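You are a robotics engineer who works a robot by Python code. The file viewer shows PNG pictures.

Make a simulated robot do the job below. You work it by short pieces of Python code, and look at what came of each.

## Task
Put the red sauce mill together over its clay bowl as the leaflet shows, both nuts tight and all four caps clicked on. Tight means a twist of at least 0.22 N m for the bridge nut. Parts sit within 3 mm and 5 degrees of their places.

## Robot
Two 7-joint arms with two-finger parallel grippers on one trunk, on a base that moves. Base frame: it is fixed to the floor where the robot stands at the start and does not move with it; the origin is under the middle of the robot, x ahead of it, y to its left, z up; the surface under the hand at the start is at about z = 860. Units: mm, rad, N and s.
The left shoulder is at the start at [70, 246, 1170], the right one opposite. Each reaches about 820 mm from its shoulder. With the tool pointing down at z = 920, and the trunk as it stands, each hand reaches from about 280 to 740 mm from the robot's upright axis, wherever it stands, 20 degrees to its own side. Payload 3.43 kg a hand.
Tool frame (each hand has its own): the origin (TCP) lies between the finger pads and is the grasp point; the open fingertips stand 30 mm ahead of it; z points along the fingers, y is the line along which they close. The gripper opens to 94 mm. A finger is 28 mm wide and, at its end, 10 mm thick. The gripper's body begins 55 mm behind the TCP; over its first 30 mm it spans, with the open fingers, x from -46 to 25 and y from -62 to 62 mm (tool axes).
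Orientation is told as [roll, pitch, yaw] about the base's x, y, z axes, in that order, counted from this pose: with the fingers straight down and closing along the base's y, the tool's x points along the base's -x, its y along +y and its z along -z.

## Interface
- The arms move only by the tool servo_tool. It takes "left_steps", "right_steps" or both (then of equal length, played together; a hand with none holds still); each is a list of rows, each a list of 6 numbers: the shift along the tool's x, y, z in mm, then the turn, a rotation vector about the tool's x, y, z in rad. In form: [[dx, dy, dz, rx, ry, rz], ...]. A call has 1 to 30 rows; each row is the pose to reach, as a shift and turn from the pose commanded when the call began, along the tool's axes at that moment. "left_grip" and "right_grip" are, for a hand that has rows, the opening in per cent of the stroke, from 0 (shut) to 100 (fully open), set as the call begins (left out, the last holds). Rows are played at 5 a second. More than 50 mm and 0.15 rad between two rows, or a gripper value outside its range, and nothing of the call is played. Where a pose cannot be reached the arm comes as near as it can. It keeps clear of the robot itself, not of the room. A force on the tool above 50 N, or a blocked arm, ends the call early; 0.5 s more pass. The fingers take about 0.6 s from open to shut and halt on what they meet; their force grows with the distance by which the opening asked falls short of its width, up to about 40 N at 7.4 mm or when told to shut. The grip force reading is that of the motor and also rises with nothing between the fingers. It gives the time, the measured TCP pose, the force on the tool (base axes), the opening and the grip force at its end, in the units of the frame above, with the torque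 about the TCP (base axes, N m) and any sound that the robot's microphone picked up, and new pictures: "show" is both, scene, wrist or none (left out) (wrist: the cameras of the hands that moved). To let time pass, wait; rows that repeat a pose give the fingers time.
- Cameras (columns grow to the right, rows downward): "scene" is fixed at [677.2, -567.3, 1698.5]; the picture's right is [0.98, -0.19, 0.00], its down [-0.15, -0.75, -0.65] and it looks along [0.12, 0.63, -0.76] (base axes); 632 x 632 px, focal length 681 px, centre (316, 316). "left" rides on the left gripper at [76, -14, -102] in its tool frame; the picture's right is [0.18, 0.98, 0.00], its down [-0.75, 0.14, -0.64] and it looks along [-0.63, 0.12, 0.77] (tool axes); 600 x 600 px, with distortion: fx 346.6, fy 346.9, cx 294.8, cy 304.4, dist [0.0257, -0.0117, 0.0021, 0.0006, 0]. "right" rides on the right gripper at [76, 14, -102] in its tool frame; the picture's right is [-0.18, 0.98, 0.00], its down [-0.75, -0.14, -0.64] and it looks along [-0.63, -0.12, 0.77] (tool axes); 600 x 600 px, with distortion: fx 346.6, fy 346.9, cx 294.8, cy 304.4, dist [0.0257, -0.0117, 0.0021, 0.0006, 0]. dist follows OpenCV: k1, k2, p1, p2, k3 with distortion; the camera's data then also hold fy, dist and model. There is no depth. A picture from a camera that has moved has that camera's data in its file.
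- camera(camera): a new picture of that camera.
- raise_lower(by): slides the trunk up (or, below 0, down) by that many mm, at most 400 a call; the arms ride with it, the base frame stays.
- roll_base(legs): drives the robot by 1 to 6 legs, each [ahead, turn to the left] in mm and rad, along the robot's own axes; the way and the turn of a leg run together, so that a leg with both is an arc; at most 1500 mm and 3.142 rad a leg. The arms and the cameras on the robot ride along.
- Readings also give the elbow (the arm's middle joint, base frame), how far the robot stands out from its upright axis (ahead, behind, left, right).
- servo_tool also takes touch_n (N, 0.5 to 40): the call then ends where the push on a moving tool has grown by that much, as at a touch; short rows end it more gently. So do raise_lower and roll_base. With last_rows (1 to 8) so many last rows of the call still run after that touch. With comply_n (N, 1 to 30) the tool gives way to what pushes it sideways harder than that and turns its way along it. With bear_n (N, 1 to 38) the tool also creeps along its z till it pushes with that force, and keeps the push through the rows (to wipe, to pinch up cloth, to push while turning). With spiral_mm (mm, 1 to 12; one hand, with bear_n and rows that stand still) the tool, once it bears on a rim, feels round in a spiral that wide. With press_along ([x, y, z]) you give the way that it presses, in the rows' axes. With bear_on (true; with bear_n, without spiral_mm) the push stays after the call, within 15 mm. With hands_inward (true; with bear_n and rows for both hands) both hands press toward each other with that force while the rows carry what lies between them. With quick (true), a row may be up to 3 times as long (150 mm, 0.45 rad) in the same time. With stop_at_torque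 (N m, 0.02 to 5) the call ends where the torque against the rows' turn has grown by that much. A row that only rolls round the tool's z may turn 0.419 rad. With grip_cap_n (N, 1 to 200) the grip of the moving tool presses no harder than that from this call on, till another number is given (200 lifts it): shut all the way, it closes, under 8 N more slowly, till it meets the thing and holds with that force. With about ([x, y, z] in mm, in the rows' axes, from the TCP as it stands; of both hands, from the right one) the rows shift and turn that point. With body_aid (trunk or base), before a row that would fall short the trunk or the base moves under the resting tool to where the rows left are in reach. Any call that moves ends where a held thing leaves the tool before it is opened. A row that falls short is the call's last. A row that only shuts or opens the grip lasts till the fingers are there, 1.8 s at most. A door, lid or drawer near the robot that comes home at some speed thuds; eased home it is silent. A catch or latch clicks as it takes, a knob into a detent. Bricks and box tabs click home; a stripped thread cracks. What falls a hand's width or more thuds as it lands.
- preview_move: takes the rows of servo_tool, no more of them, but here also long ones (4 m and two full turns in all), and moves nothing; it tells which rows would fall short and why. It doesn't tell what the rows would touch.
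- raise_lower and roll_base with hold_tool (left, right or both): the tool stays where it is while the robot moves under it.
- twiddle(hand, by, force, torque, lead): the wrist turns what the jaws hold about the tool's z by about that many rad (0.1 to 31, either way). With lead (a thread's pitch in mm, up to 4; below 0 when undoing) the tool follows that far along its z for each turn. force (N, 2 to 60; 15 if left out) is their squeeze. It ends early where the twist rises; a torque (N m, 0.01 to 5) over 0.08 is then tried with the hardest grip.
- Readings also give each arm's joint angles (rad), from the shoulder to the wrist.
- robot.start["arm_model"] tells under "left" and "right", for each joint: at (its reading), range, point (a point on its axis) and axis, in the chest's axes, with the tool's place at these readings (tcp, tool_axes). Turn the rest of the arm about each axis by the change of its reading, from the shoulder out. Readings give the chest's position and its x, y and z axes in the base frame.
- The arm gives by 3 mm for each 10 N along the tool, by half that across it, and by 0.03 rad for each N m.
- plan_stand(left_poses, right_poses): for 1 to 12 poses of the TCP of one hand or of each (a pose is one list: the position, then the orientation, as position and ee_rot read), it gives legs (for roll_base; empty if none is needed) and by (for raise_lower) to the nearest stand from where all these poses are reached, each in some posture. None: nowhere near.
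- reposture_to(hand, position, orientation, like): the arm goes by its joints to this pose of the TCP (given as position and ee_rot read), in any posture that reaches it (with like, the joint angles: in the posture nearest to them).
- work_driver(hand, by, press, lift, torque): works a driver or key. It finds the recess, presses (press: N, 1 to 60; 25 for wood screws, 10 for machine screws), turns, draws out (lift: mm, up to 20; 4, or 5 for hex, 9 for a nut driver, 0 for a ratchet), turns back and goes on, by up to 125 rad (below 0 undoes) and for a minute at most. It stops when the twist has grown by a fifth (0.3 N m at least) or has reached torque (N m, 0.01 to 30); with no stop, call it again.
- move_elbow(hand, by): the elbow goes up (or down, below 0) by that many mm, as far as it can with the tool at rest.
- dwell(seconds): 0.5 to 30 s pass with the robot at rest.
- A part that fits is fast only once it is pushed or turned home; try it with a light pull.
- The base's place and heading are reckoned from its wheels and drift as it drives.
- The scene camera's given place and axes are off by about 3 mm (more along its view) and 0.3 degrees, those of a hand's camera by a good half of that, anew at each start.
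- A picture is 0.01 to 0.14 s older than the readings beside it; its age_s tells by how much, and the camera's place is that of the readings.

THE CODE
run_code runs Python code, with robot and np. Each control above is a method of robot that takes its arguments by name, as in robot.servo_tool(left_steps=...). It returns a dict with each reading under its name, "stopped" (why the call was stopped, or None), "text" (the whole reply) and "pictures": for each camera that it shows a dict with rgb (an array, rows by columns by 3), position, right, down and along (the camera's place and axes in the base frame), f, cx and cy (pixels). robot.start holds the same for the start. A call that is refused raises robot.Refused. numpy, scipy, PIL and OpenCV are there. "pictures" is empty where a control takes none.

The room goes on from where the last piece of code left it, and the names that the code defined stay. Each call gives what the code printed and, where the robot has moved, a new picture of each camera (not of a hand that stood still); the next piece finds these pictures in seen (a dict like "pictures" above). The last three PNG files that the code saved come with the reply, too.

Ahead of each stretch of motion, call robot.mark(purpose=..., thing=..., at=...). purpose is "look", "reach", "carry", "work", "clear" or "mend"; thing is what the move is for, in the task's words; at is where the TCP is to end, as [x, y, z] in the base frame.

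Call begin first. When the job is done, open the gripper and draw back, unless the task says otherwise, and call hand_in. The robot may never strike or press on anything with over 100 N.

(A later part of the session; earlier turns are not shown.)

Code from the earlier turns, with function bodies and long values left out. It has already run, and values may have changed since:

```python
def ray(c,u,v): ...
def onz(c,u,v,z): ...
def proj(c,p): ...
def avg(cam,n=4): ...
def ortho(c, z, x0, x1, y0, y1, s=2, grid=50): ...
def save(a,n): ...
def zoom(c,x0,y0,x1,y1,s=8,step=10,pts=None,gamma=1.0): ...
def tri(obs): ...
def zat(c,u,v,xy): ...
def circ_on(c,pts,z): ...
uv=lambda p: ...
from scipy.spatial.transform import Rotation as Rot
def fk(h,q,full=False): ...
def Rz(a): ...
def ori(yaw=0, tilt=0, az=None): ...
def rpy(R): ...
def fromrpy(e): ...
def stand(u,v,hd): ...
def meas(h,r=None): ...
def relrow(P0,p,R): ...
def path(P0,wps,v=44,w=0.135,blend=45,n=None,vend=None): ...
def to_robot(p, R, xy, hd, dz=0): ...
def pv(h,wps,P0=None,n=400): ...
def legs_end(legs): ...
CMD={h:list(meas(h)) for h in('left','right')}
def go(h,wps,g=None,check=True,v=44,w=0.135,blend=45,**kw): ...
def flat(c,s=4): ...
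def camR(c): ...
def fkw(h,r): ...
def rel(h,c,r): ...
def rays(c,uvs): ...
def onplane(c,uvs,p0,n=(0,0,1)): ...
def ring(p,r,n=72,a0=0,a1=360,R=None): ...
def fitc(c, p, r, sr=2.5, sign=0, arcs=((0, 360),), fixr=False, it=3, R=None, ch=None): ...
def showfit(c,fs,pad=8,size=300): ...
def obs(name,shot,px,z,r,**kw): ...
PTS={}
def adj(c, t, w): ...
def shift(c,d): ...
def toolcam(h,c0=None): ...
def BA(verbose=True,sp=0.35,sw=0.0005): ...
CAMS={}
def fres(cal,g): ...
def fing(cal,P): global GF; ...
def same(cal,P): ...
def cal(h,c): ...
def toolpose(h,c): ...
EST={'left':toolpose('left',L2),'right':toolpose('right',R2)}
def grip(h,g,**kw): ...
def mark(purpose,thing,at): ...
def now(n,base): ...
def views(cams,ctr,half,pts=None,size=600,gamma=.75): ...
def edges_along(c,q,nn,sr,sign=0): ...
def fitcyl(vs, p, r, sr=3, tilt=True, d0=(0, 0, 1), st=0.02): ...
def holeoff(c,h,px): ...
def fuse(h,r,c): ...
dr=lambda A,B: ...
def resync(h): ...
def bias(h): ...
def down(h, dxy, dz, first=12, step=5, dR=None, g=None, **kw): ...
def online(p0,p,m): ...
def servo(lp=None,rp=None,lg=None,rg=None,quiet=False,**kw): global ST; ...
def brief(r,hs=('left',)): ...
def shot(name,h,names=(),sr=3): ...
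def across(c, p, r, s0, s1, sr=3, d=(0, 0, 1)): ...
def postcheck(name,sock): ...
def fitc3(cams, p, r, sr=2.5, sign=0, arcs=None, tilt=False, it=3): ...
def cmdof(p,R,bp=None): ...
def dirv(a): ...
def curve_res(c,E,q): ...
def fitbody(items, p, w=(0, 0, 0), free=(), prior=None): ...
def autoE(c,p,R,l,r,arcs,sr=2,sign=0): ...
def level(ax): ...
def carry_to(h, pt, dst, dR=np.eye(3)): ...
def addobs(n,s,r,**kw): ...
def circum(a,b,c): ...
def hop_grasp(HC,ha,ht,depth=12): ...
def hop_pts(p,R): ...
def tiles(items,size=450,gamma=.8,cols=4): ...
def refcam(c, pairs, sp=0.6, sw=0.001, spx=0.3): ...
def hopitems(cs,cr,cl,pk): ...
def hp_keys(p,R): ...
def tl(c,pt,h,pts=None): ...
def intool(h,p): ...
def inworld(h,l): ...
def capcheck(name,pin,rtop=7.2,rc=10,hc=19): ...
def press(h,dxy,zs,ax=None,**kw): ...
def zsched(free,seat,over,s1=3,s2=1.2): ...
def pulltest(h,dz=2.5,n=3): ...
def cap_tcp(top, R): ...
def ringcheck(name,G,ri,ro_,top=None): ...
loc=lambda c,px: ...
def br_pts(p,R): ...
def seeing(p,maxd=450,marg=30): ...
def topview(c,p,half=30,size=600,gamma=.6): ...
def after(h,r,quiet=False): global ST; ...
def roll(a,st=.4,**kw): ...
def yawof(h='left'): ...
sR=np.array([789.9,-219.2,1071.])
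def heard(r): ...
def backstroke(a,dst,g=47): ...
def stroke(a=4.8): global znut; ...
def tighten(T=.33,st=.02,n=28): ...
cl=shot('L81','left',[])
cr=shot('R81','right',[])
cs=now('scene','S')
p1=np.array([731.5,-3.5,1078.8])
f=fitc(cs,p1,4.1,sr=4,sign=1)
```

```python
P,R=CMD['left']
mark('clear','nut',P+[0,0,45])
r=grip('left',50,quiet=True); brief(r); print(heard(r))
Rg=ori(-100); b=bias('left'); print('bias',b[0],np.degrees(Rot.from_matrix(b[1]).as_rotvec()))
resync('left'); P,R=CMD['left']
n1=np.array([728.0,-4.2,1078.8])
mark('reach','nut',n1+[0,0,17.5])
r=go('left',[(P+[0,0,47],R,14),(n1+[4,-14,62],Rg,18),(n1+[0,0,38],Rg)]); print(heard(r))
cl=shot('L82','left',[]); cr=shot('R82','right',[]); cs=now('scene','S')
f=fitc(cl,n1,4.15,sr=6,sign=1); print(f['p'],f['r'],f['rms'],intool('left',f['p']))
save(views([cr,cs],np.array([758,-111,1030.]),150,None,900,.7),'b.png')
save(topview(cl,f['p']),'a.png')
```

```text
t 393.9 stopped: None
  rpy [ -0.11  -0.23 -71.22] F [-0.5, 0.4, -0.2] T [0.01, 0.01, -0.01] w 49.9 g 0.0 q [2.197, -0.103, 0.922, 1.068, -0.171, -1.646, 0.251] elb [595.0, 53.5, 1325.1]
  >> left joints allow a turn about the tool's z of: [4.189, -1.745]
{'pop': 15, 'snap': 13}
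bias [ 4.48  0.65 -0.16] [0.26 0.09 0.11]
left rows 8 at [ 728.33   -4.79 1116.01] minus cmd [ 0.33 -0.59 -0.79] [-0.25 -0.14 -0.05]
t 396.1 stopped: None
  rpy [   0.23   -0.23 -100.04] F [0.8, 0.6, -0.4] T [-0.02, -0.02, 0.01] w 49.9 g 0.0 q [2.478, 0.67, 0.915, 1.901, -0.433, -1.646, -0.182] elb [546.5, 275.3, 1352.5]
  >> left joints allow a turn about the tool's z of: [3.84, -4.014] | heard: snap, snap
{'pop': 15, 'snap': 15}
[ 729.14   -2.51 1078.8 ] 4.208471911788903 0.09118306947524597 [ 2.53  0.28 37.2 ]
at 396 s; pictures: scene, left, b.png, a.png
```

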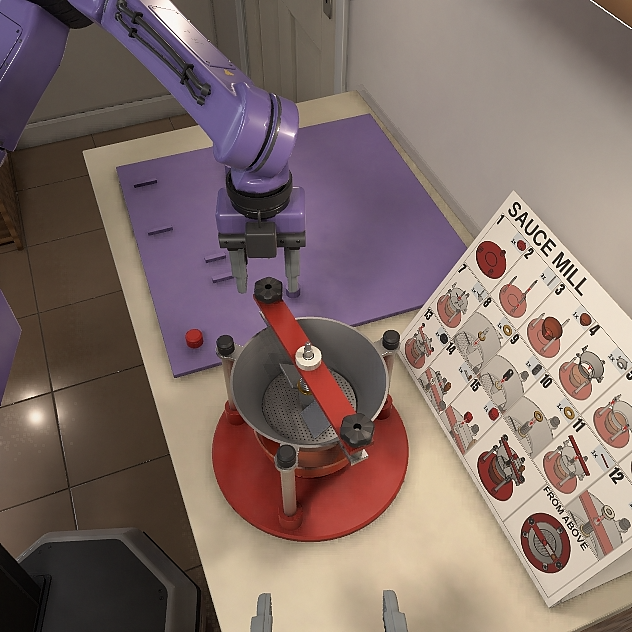

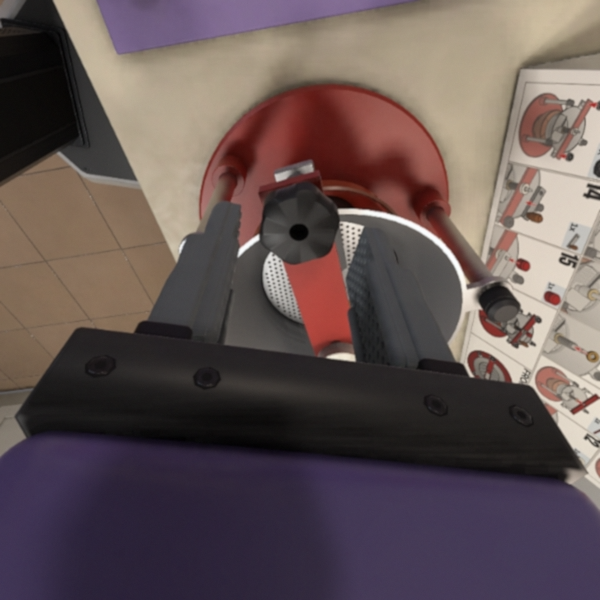

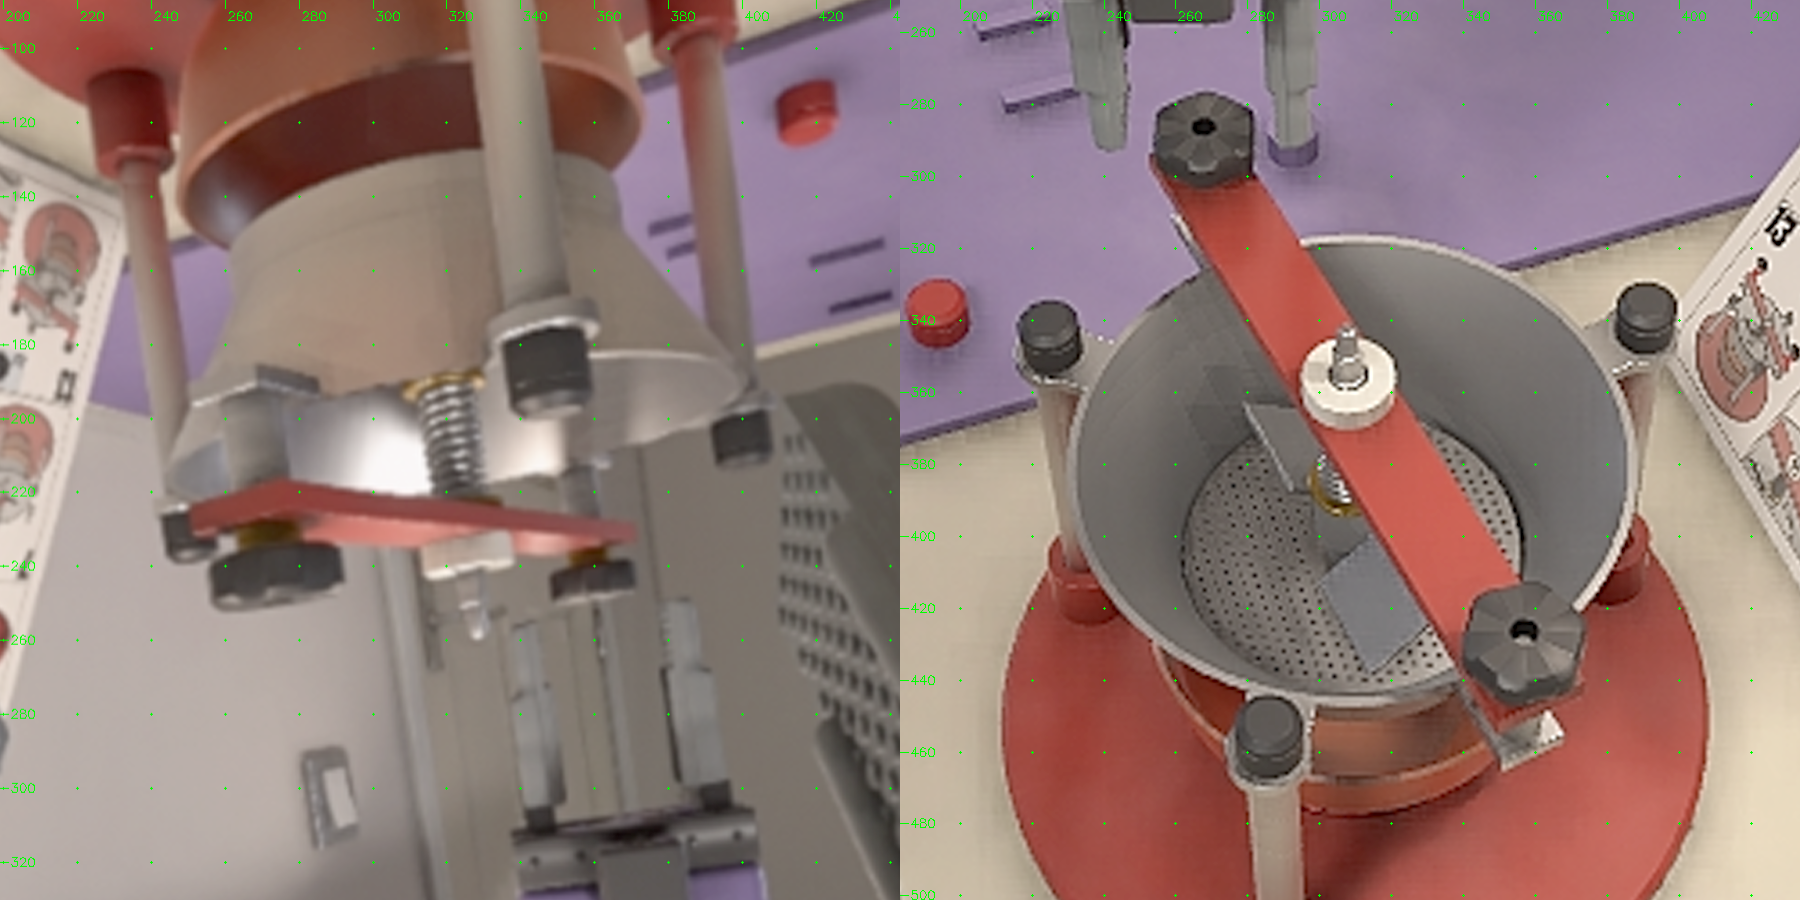

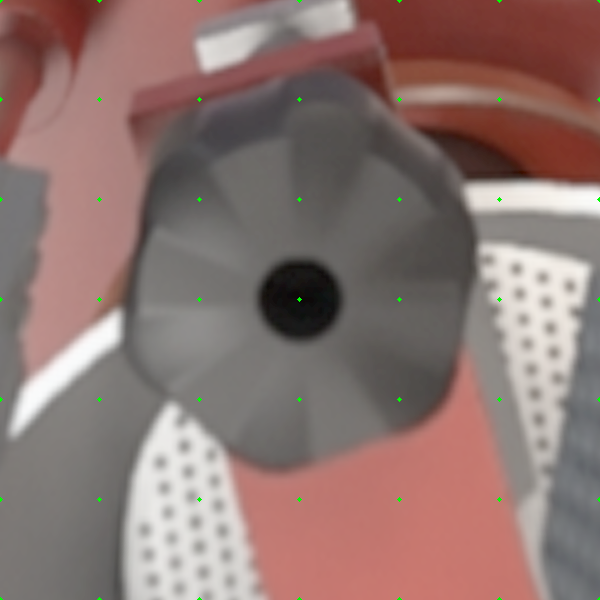

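```python
r=down('left',[.7,1.9],EST['left'][0][2]-1096.3,first=12,step=8); heard(r)
mark('work','nut',EST['left'][0])
r=tighten()
cl=shot('L83','left',[]); cr=shot('R83','right',[]); cs=now('scene','S')
save(np.hstack([zoom(CAMS[n],230,170,370,320,6,10,None,.5) for n in('L82','L83')]),'a.png')
```

```text
left rows 3 at [ 728.9    -3.69 1097.37] minus cmd [ 0.2  -1.39  0.28] [-0.21 -0.03 -0.08]
t 397.1 stopped: None
  rpy [   0.11   -0.23 -100.04] F [-0.7, 0.1, -1.0] T [0.04, 0.0, 0.03] w 49.9 g 0.0 q [2.433, 0.688, 0.916, 1.925, -0.497, -1.613, -0.176] elb [553.2, 277.4, 1343.2]
  >> left joints allow a turn about the tool's z of: [3.84, -4.189]
baseline [0.0, 0.05, -0.01] [-0.5, 0.7, -0.4] grip 39.9
left at [ 729.04   -3.75 1097.44]
t 399.3 stopped: stopped in row 4 (left hand): the torque grew by the amount asked; the commanded pose is now the measured one
  rpy [   0.23   -0.23 -102.16] F [0.6, -0.2, 1.1] T [0.03, 0.05, 0.06] w 35.5 g 40.1 q [2.428, 0.689, 0.922, 1.923, -0.499, -1.614, -0.209] elb [554.6, 278.1, 1343.8]
  >> left joints allow a turn about the tool's z of: [3.665, -4.363] | heard: pop, pop, pop
asked growth 0.34 turned 1.9246731401921124 {'pop': 18, 'snap': 15}
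at 399 s; pictures: scene, left, a.png
```

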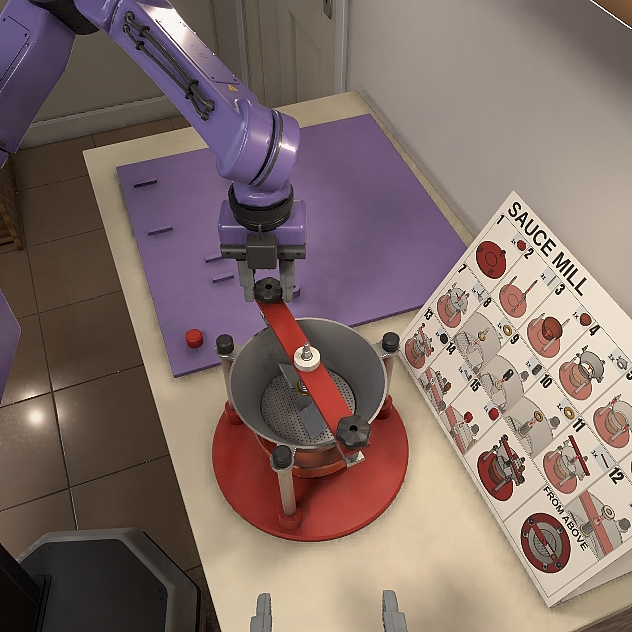

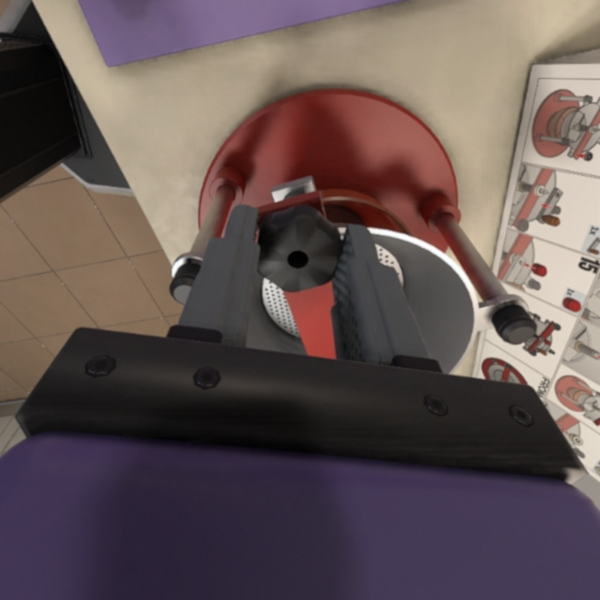

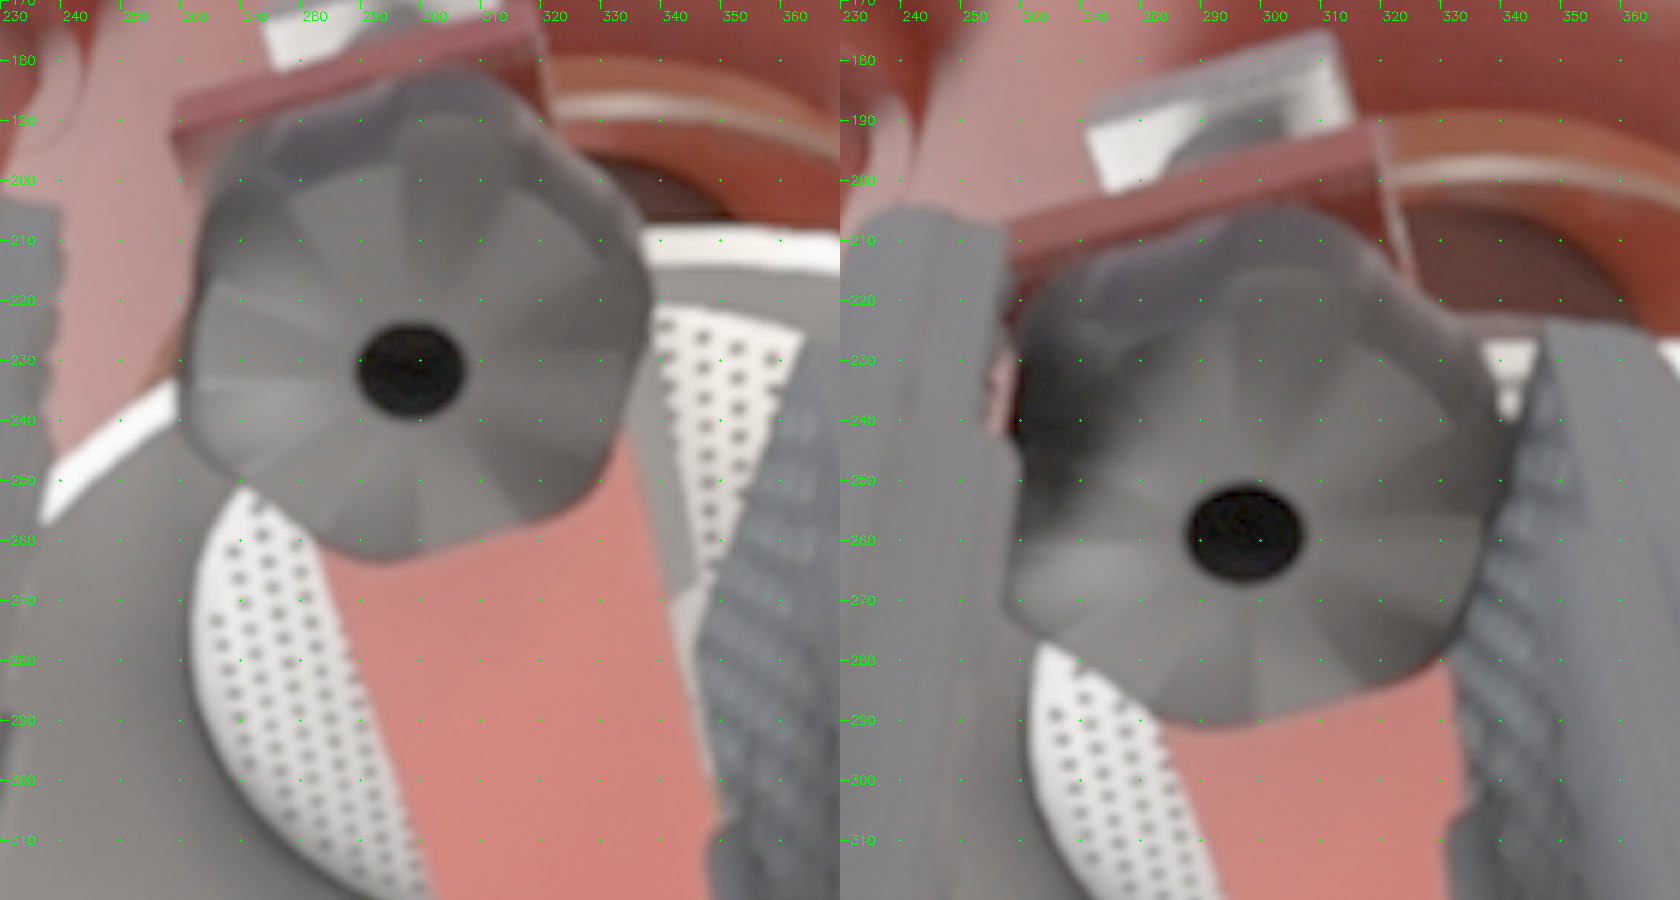

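```python
pc=np.array([750,545,890.])
print(seeing(pc,500,10))
save(np.vstack([views([CAMS[n] for n in('L2','L3','L5')],pc,75,None,620,.7),views([CAMS['L7'],CAMS['L74'],cs],pc,75,None,620,.7)]),'a.png')
save(np.hstack([topview(CAMS[n],[750,545,888],60,620,.7) for n in('L2','L3','L74')]),'b.png')
```

```text
[('L7', 245, 268, 219), ('L5', 251, 347, 235), ('L3', 268, 421, 245), ('L2', 357, 387, 194)]
at 399 s; pictures: a.png, b.png
```

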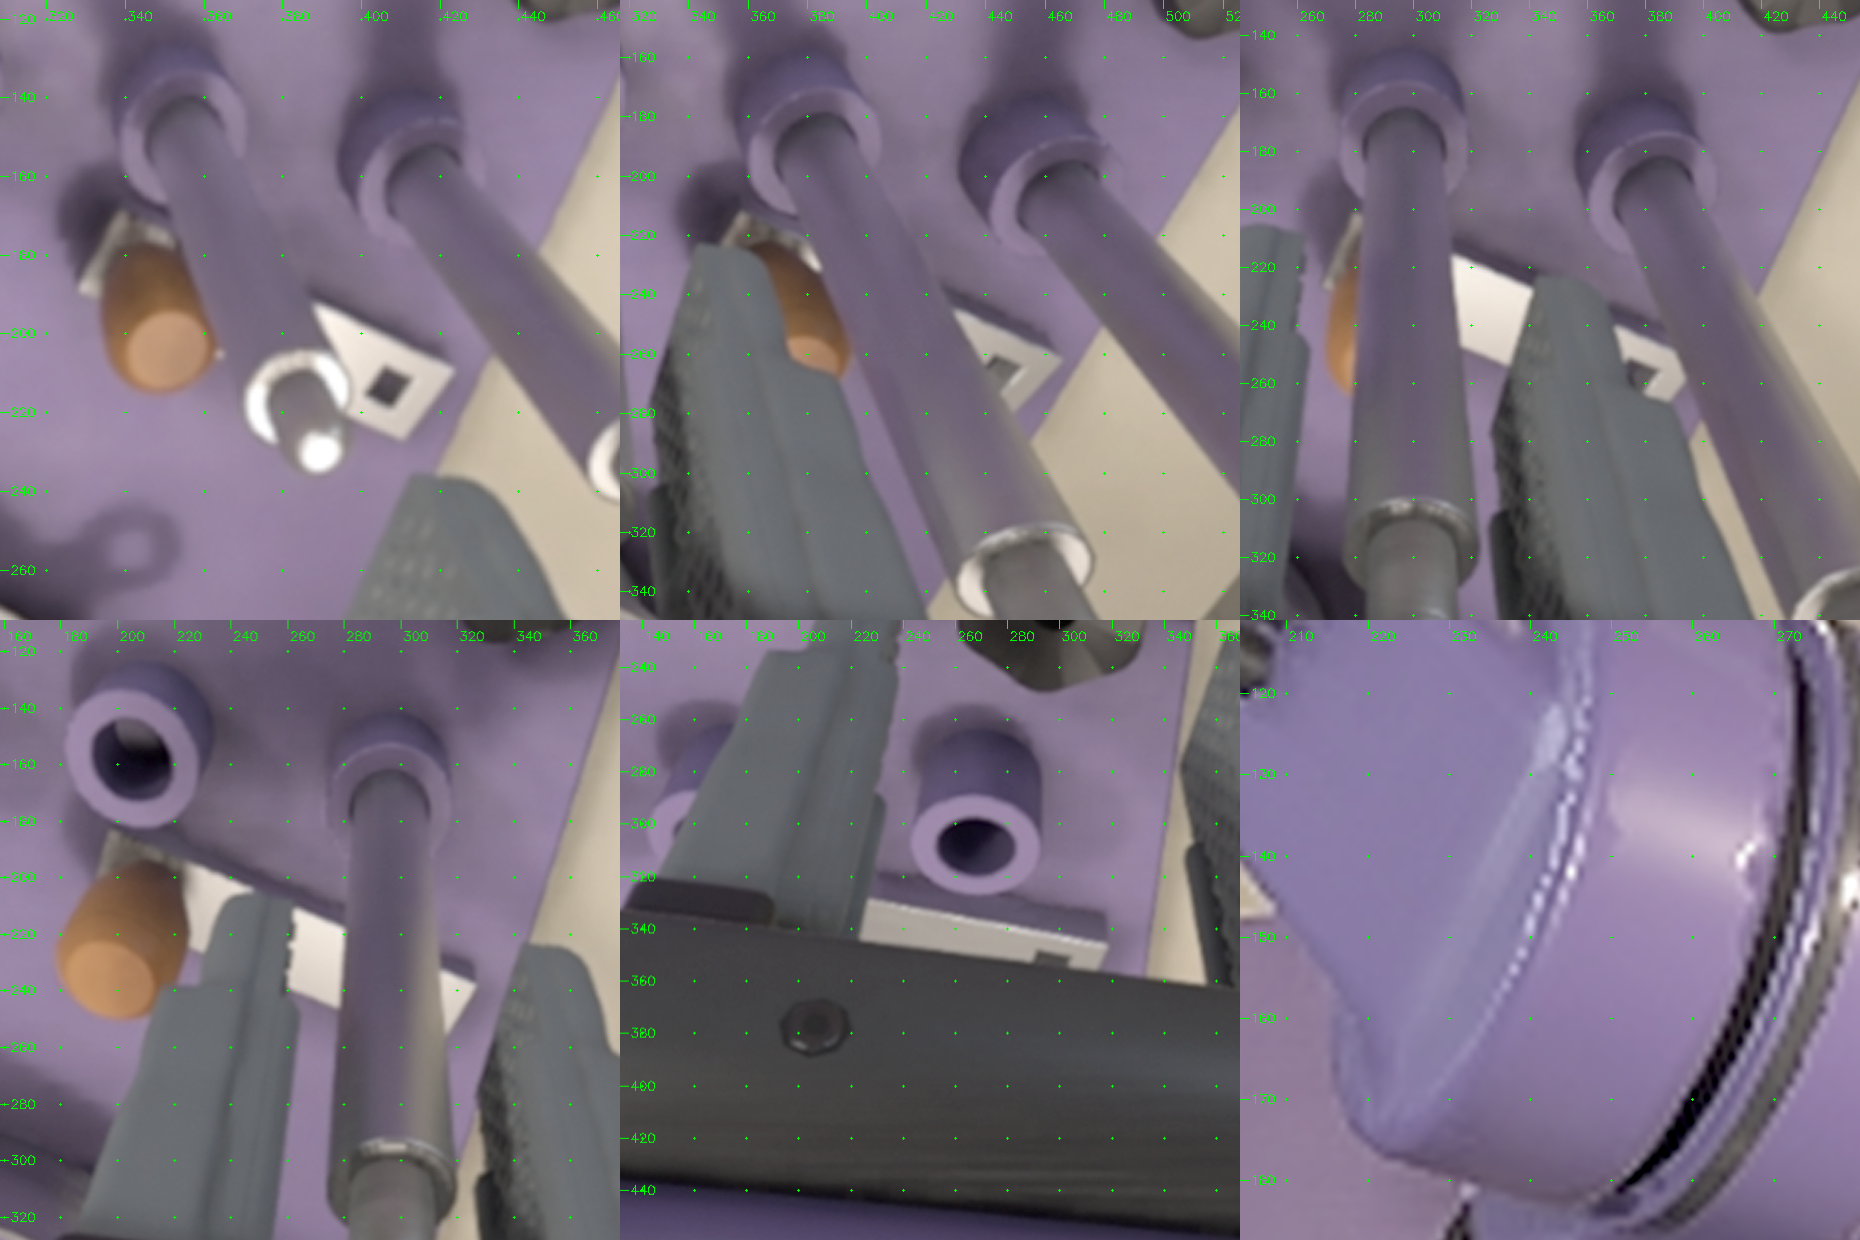

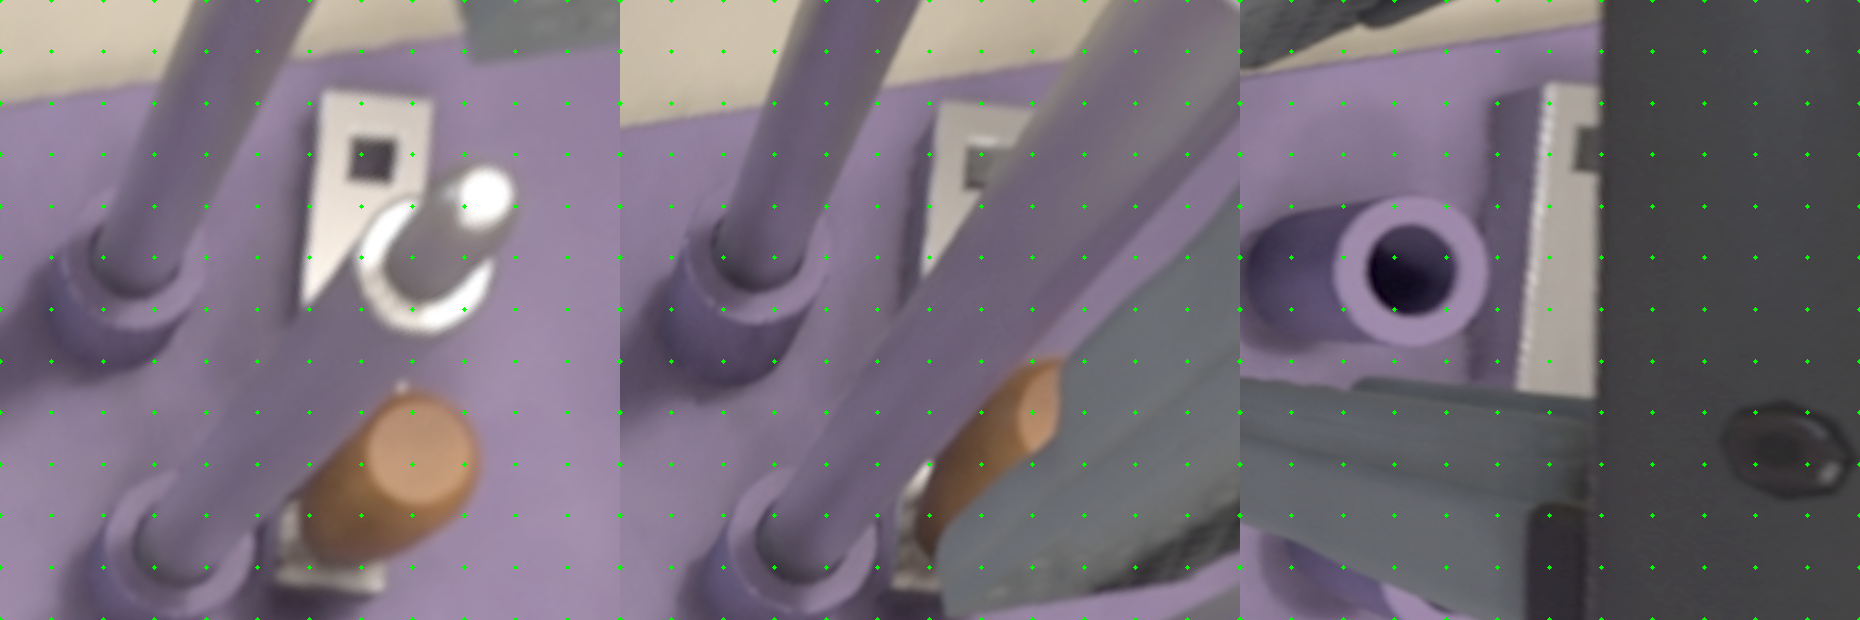

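```python
C_=CAMS
p,e=tri([(C_['L2'],423.7,209.5),(C_['L3'],465.7,262),(C_['L7'],326.3,238),(C_['L74'],318.7,346)]); print('corner',p,e); zc=p[2]
for nm,uv in [('far corner',(411,227)),('hole',(407,213.3)),('knob end near',(340,168.5)),('knob end far',(328,189))]: print(nm,onz(C_['L2'],*uv,zc))
print('edge L74',onz(C_['L74'],225,329,zc),onz(C_['L74'],318.7,346,zc),'edge L7',onz(C_['L7'],226,196,zc),onz(C_['L7'],280,219,zc),'far edge',onz(C_['L7'],260,236,zc),onz(C_['L7'],278,245,zc))
for nm in('L74',):
    f=fitc(C_[nm],[715,552,897],13.5,sr=5,sign=-1); print('holder',f['p'],f['r'],f['rms'])
f=fitc3([C_['L74'],C_['L7'],C_['L5']],[715,552,897],13.5,sr=4,sign=-1); print(f['p'],f['r'],f['rms'])
print(PTS['knob'])
# finger profile from the scene picture at the hover (opening 49.9)
save(np.hstack([views([CAMS['R82']],[728.3,-4.8,1110],55,None,900,.7),views([CAMS['R79']],[790.5,-219.9,1100],55,None,900,.7)]),'a.png')
save(np.hstack([topview(CAMS[n],[752,545,zc],60,620,.7) for n in('L2','L7','L74')]),'b.png')
```

```text
corner [754.88 590.41 882.08] [array([-0.2, -0. ]), array([0.8, 0.3]), array([-0.3,  0.5]), array([-0.2, -0.8])]
far corner [775.79 588.86 882.08]
hole [763.75 576.96 882.08]
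knob end near [744.73 494.95 882.08]
knob end far [766.25 491.87 882.08]
edge L74 [750.4  527.88 882.08] [755.6  590.72 882.08] edge L7 [747.63 513.99 882.08] [751.42 553.62 882.08] far edge [769.21 543.94 882.08] [771.99 558.7  882.08]
holder [715.08 552.13 897.  ] 13.828537837289115 0.2361987020672623
[714.12 551.77 897.86] 13.815441117903852 0.38183536542082475
[756.79 505.29 926.72]
at 399 s; pictures: a.png, b.png
```

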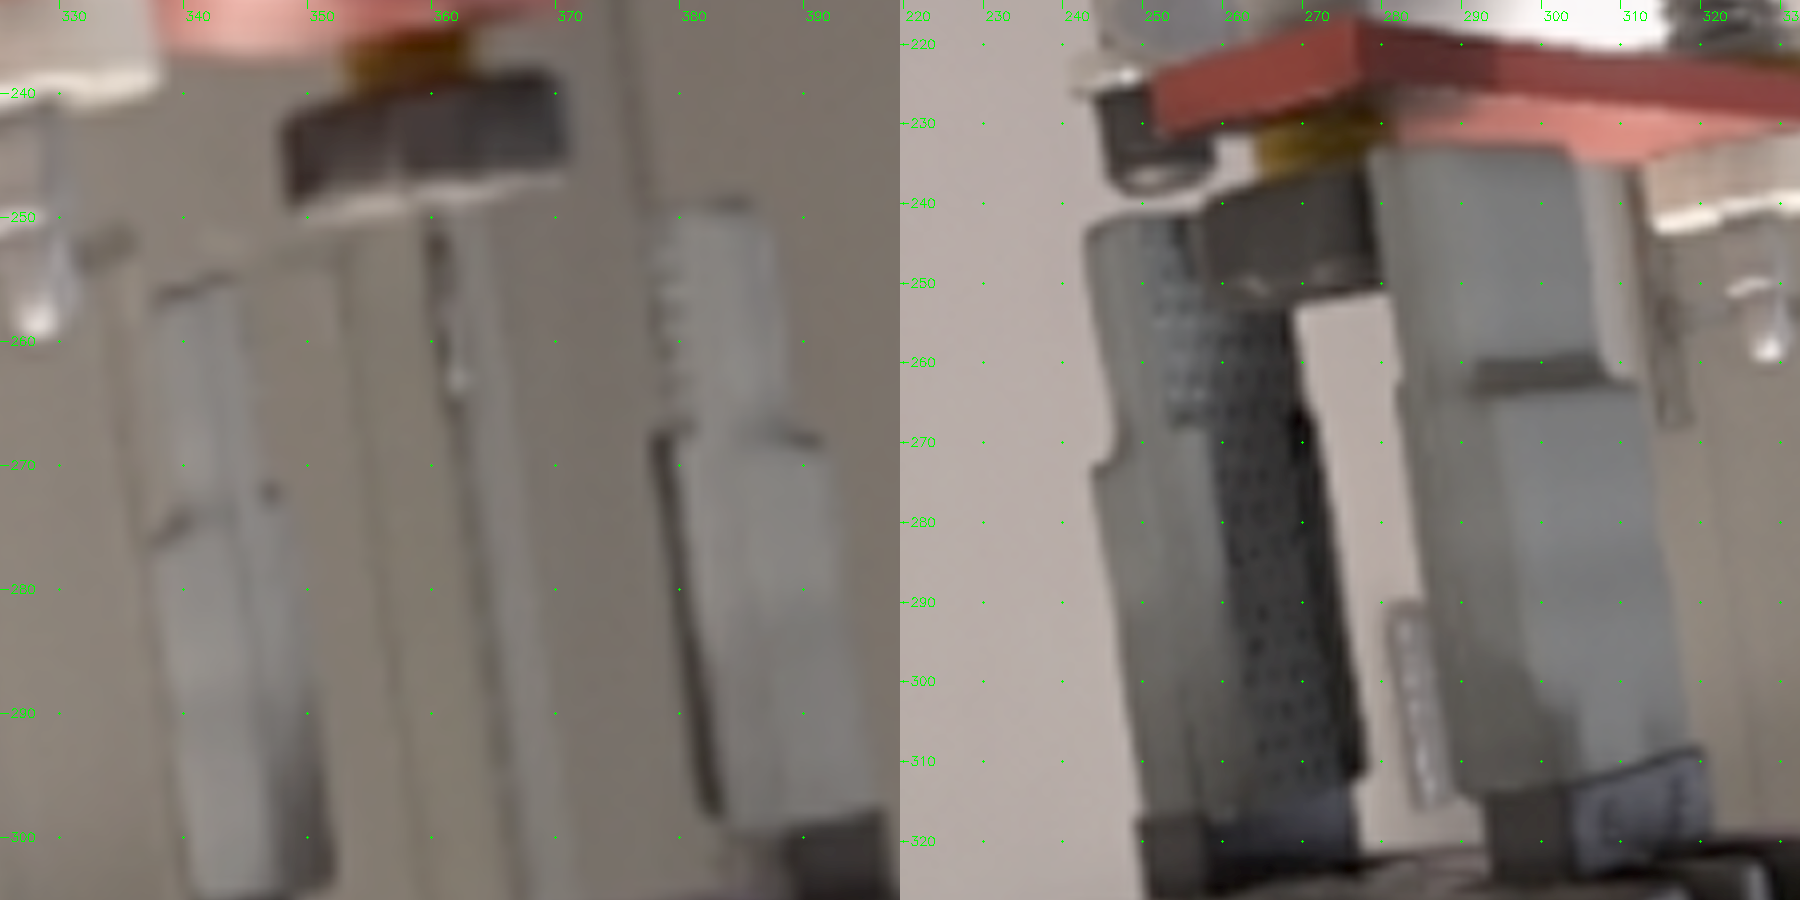

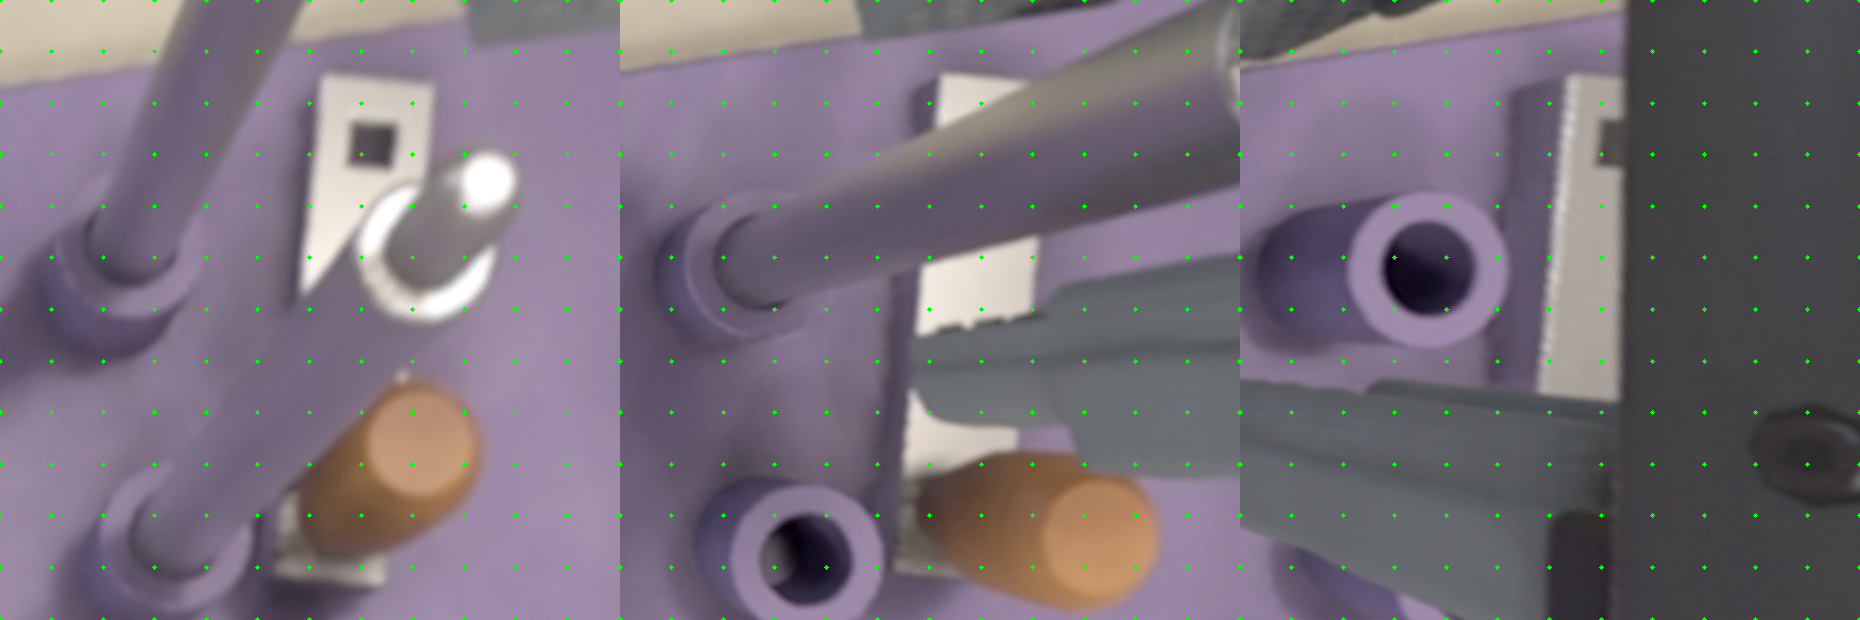

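```python
P,R=CMD['left']
mark('clear','nut',P+[0,0,35])
r=grip('left',50,quiet=True); brief(r); print(heard(r))
hole=np.array([764.2,577,882.]); ad=np.array([np.cos(np.radians(84.2)),np.sin(np.radians(84.2)),0]); Rg=ori(-95.8)
gp=hole-10*ad
mark('reach','crank',gp+[0,0,20.2])
r=go('left',[(P+[0,0,36],R,12),(np.array([745,280,1100.]),Rg),(gp+[0,-4,128],Rg,35),(gp+[0,0,50],Rg)]); print(heard(r))
cl=shot('L84','left',[]); cr=shot('R84','right',[]); cs=now('scene','S')
save(views([cr,cs],np.array([758,-111,1075.]),40,None,900,.7),'b.png')
save(topview(cl,[760,560,882],50,900,.7),'a.png')
```

```text
t 399.8 stopped: None
  rpy [   0.17   -0.23 -102.16] F [-0.7, -0.1, -0.6] T [0.05, -0.02, 0.02] w 49.5 g 0.0 q [2.428, 0.688, 0.922, 1.923, -0.499, -1.614, -0.209] elb [552.5, 278.0, 1344.1]
  >> left joints allow a turn about the tool's z of: [3.665, -4.363]
{'pop': 18, 'snap': 15}
left rows 18 at [762.78 565.84 929.57] minus cmd [-0.41 -1.21 -2.43] [-0.21 -0.09 -0.19]
t 403.9 stopped: None
  rpy [  0.17  -0.23 -95.91] F [-0.5, -0.7, -0.4] T [0.01, -0.02, -0.01] w 49.5 g 0.0 q [2.192, 1.347, 0.496, 0.897, -0.709, -1.546, -1.662] elb [481.1, 403.0, 1197.0]
  >> left joints allow a turn about the tool's z of: [1.396, -5.061] | heard: snap, snap, snap
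{'pop': 18, 'snap': 18}
at 404 s; pictures: scene, left, b.png, a.png
```

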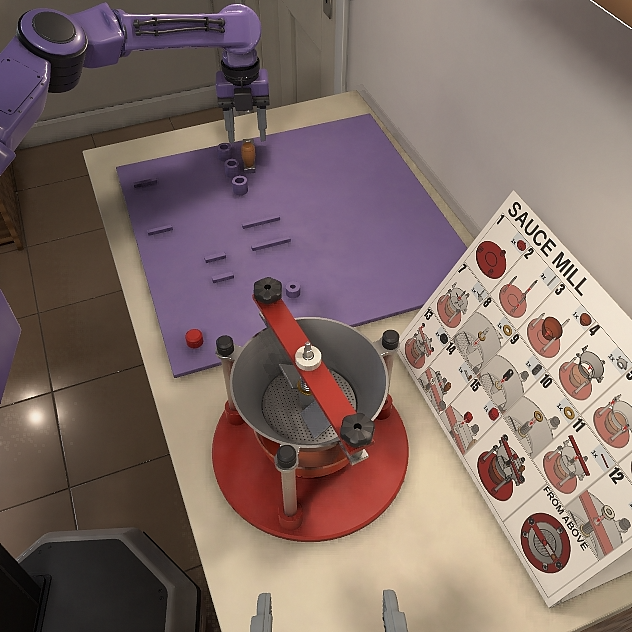

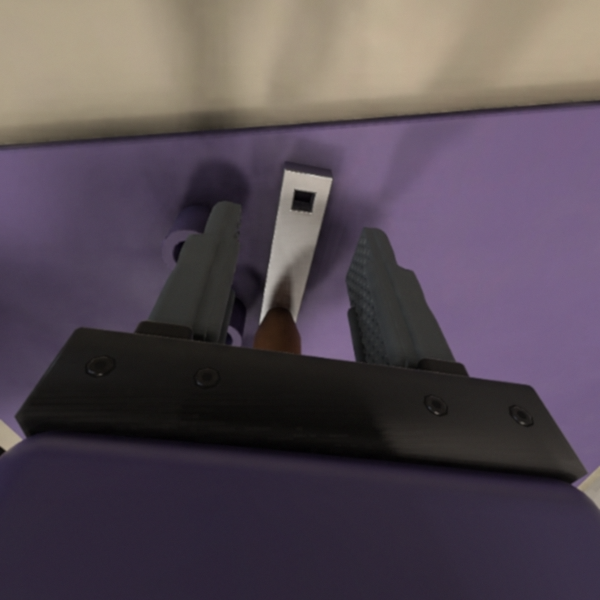

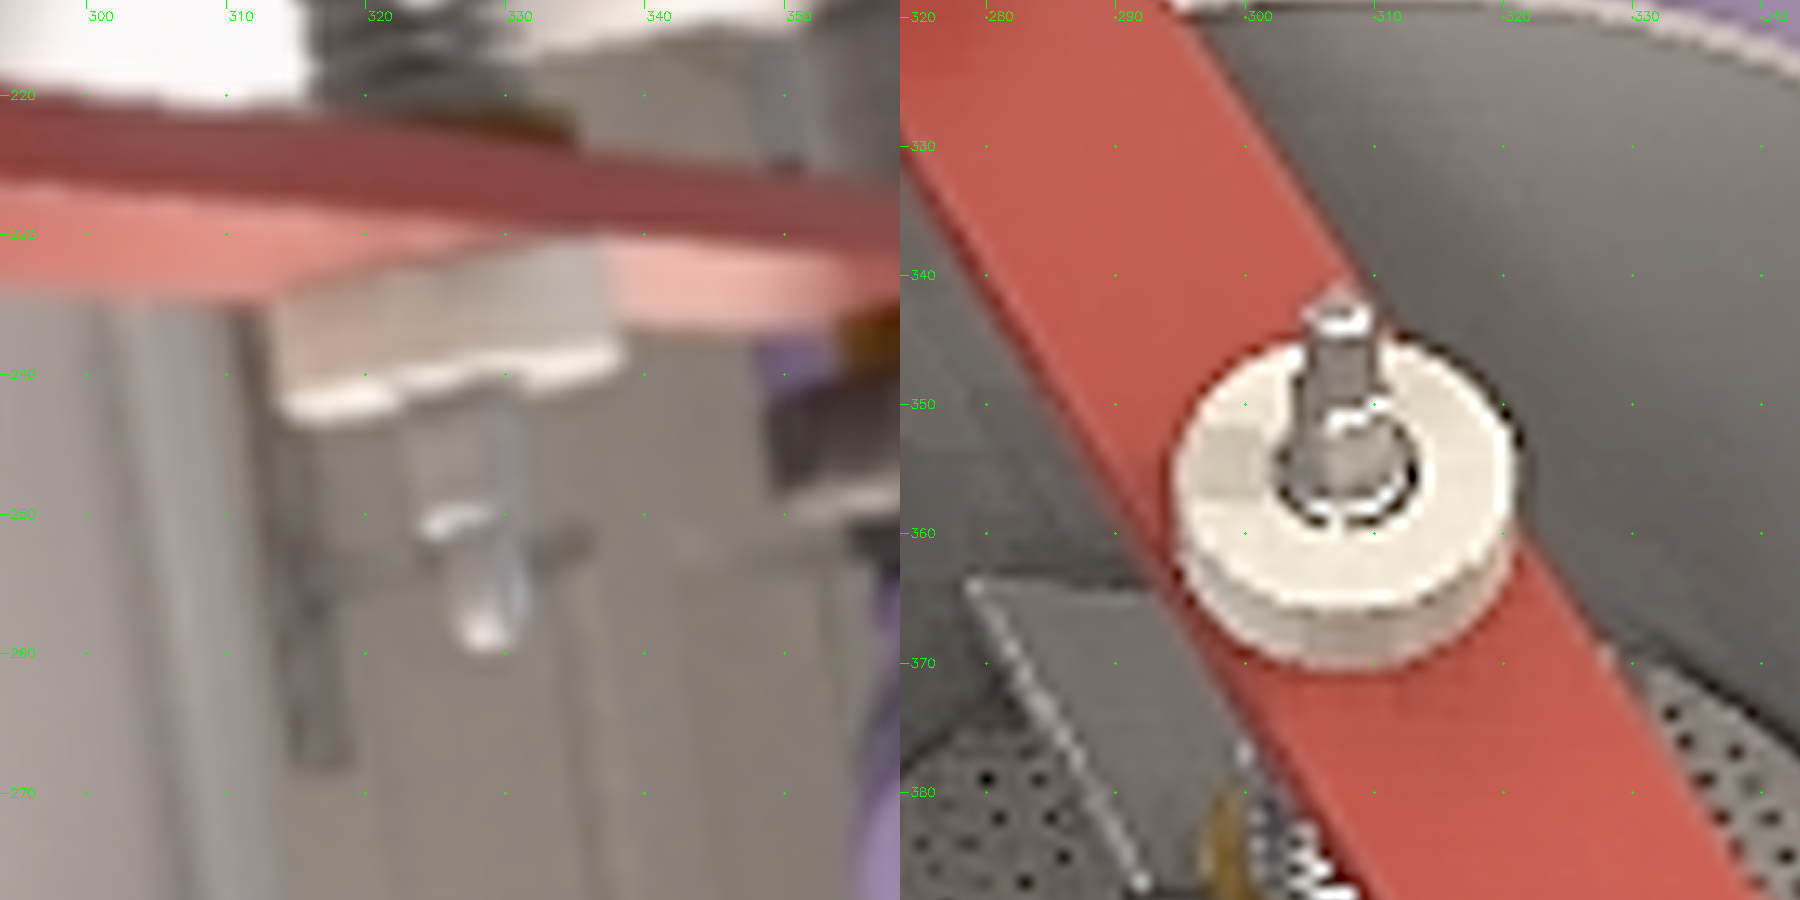

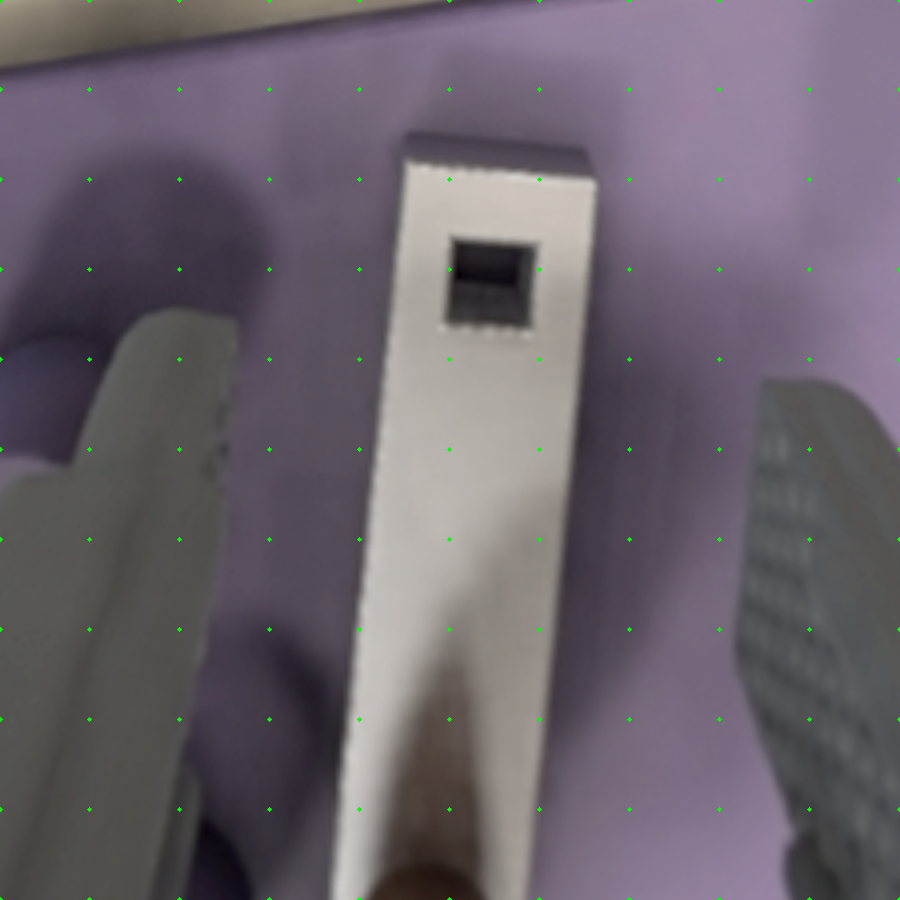

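```python
print(tri([(C_['L2'],423.7,209.5),(C_['L3'],465.7,262),(C_['L7'],326.3,238),(C_['L74'],318.7,346),(cl,*proj(cl,[755,592.1,882]))]))
hole=np.array([764.6,578.1,881.]); gp=hole-10*ad
P,R=CMD['left']; d=np.r_[gp[:2]-EST['left'][0][:2],0]; dR=ori(-95.5)@EST['left'][1].T; dz=EST['left'][0][2]-902.8
r=servo(lp=[(P+d*k-[0,0,z],dR@R) for k,z in[(.6,.5),(1,2),(1,7),(1,12),(1,17),(1,21),(1,24.5),(1,dz)]],lg=33,touch_n=6)
r=grip('left',0)
cl=shot('L85','left',[])
save(topview(cl,[762,565,881],35,900,.7),'a.png')
```

```text
(array([755.31, 591.03, 881.06]), [array([-0.2,  0.1]), array([0.6, 0.2]), array([0.1, 0.5]), array([ 0.5, -1.4]), array([0.6, 1.8])])
left rows 8 at [763.98 567.36 902.17] minus cmd [-0.02 -2.   -3.06] [-0.43 -0.14 -0.21]
t 405.9 stopped: None
  rpy [  0.11  -0.17 -95.57] F [0.3, 0.3, 0.5] T [0.04, -0.02, -0.01] w 33.0 g 0.0 q [2.065, 1.309, 0.496, 0.855, -0.641, -1.452, -1.724] elb [492.3, 398.0, 1190.9]
  >> left joints allow a turn about the tool's z of: [1.222, -5.061]
left rows 1 at [764.   567.44 902.12] minus cmd [ 0.   -1.92 -3.11] [-0.52 -0.13 -0.26]
t 406.4 stopped: None
  rpy [  0.11  -0.29 -95.63] F [0.0, 0.7, 0.0] T [-0.02, -0.02, -0.02] w 20.9 g 40.3 q [2.061, 1.307, 0.497, 0.852, -0.637, -1.452, -1.728] elb [488.2, 400.3, 1192.7]
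  >> left joints allow a turn about the tool's z of: [1.222, -5.061]
at 406 s; pictures: scene, left, a.png
```

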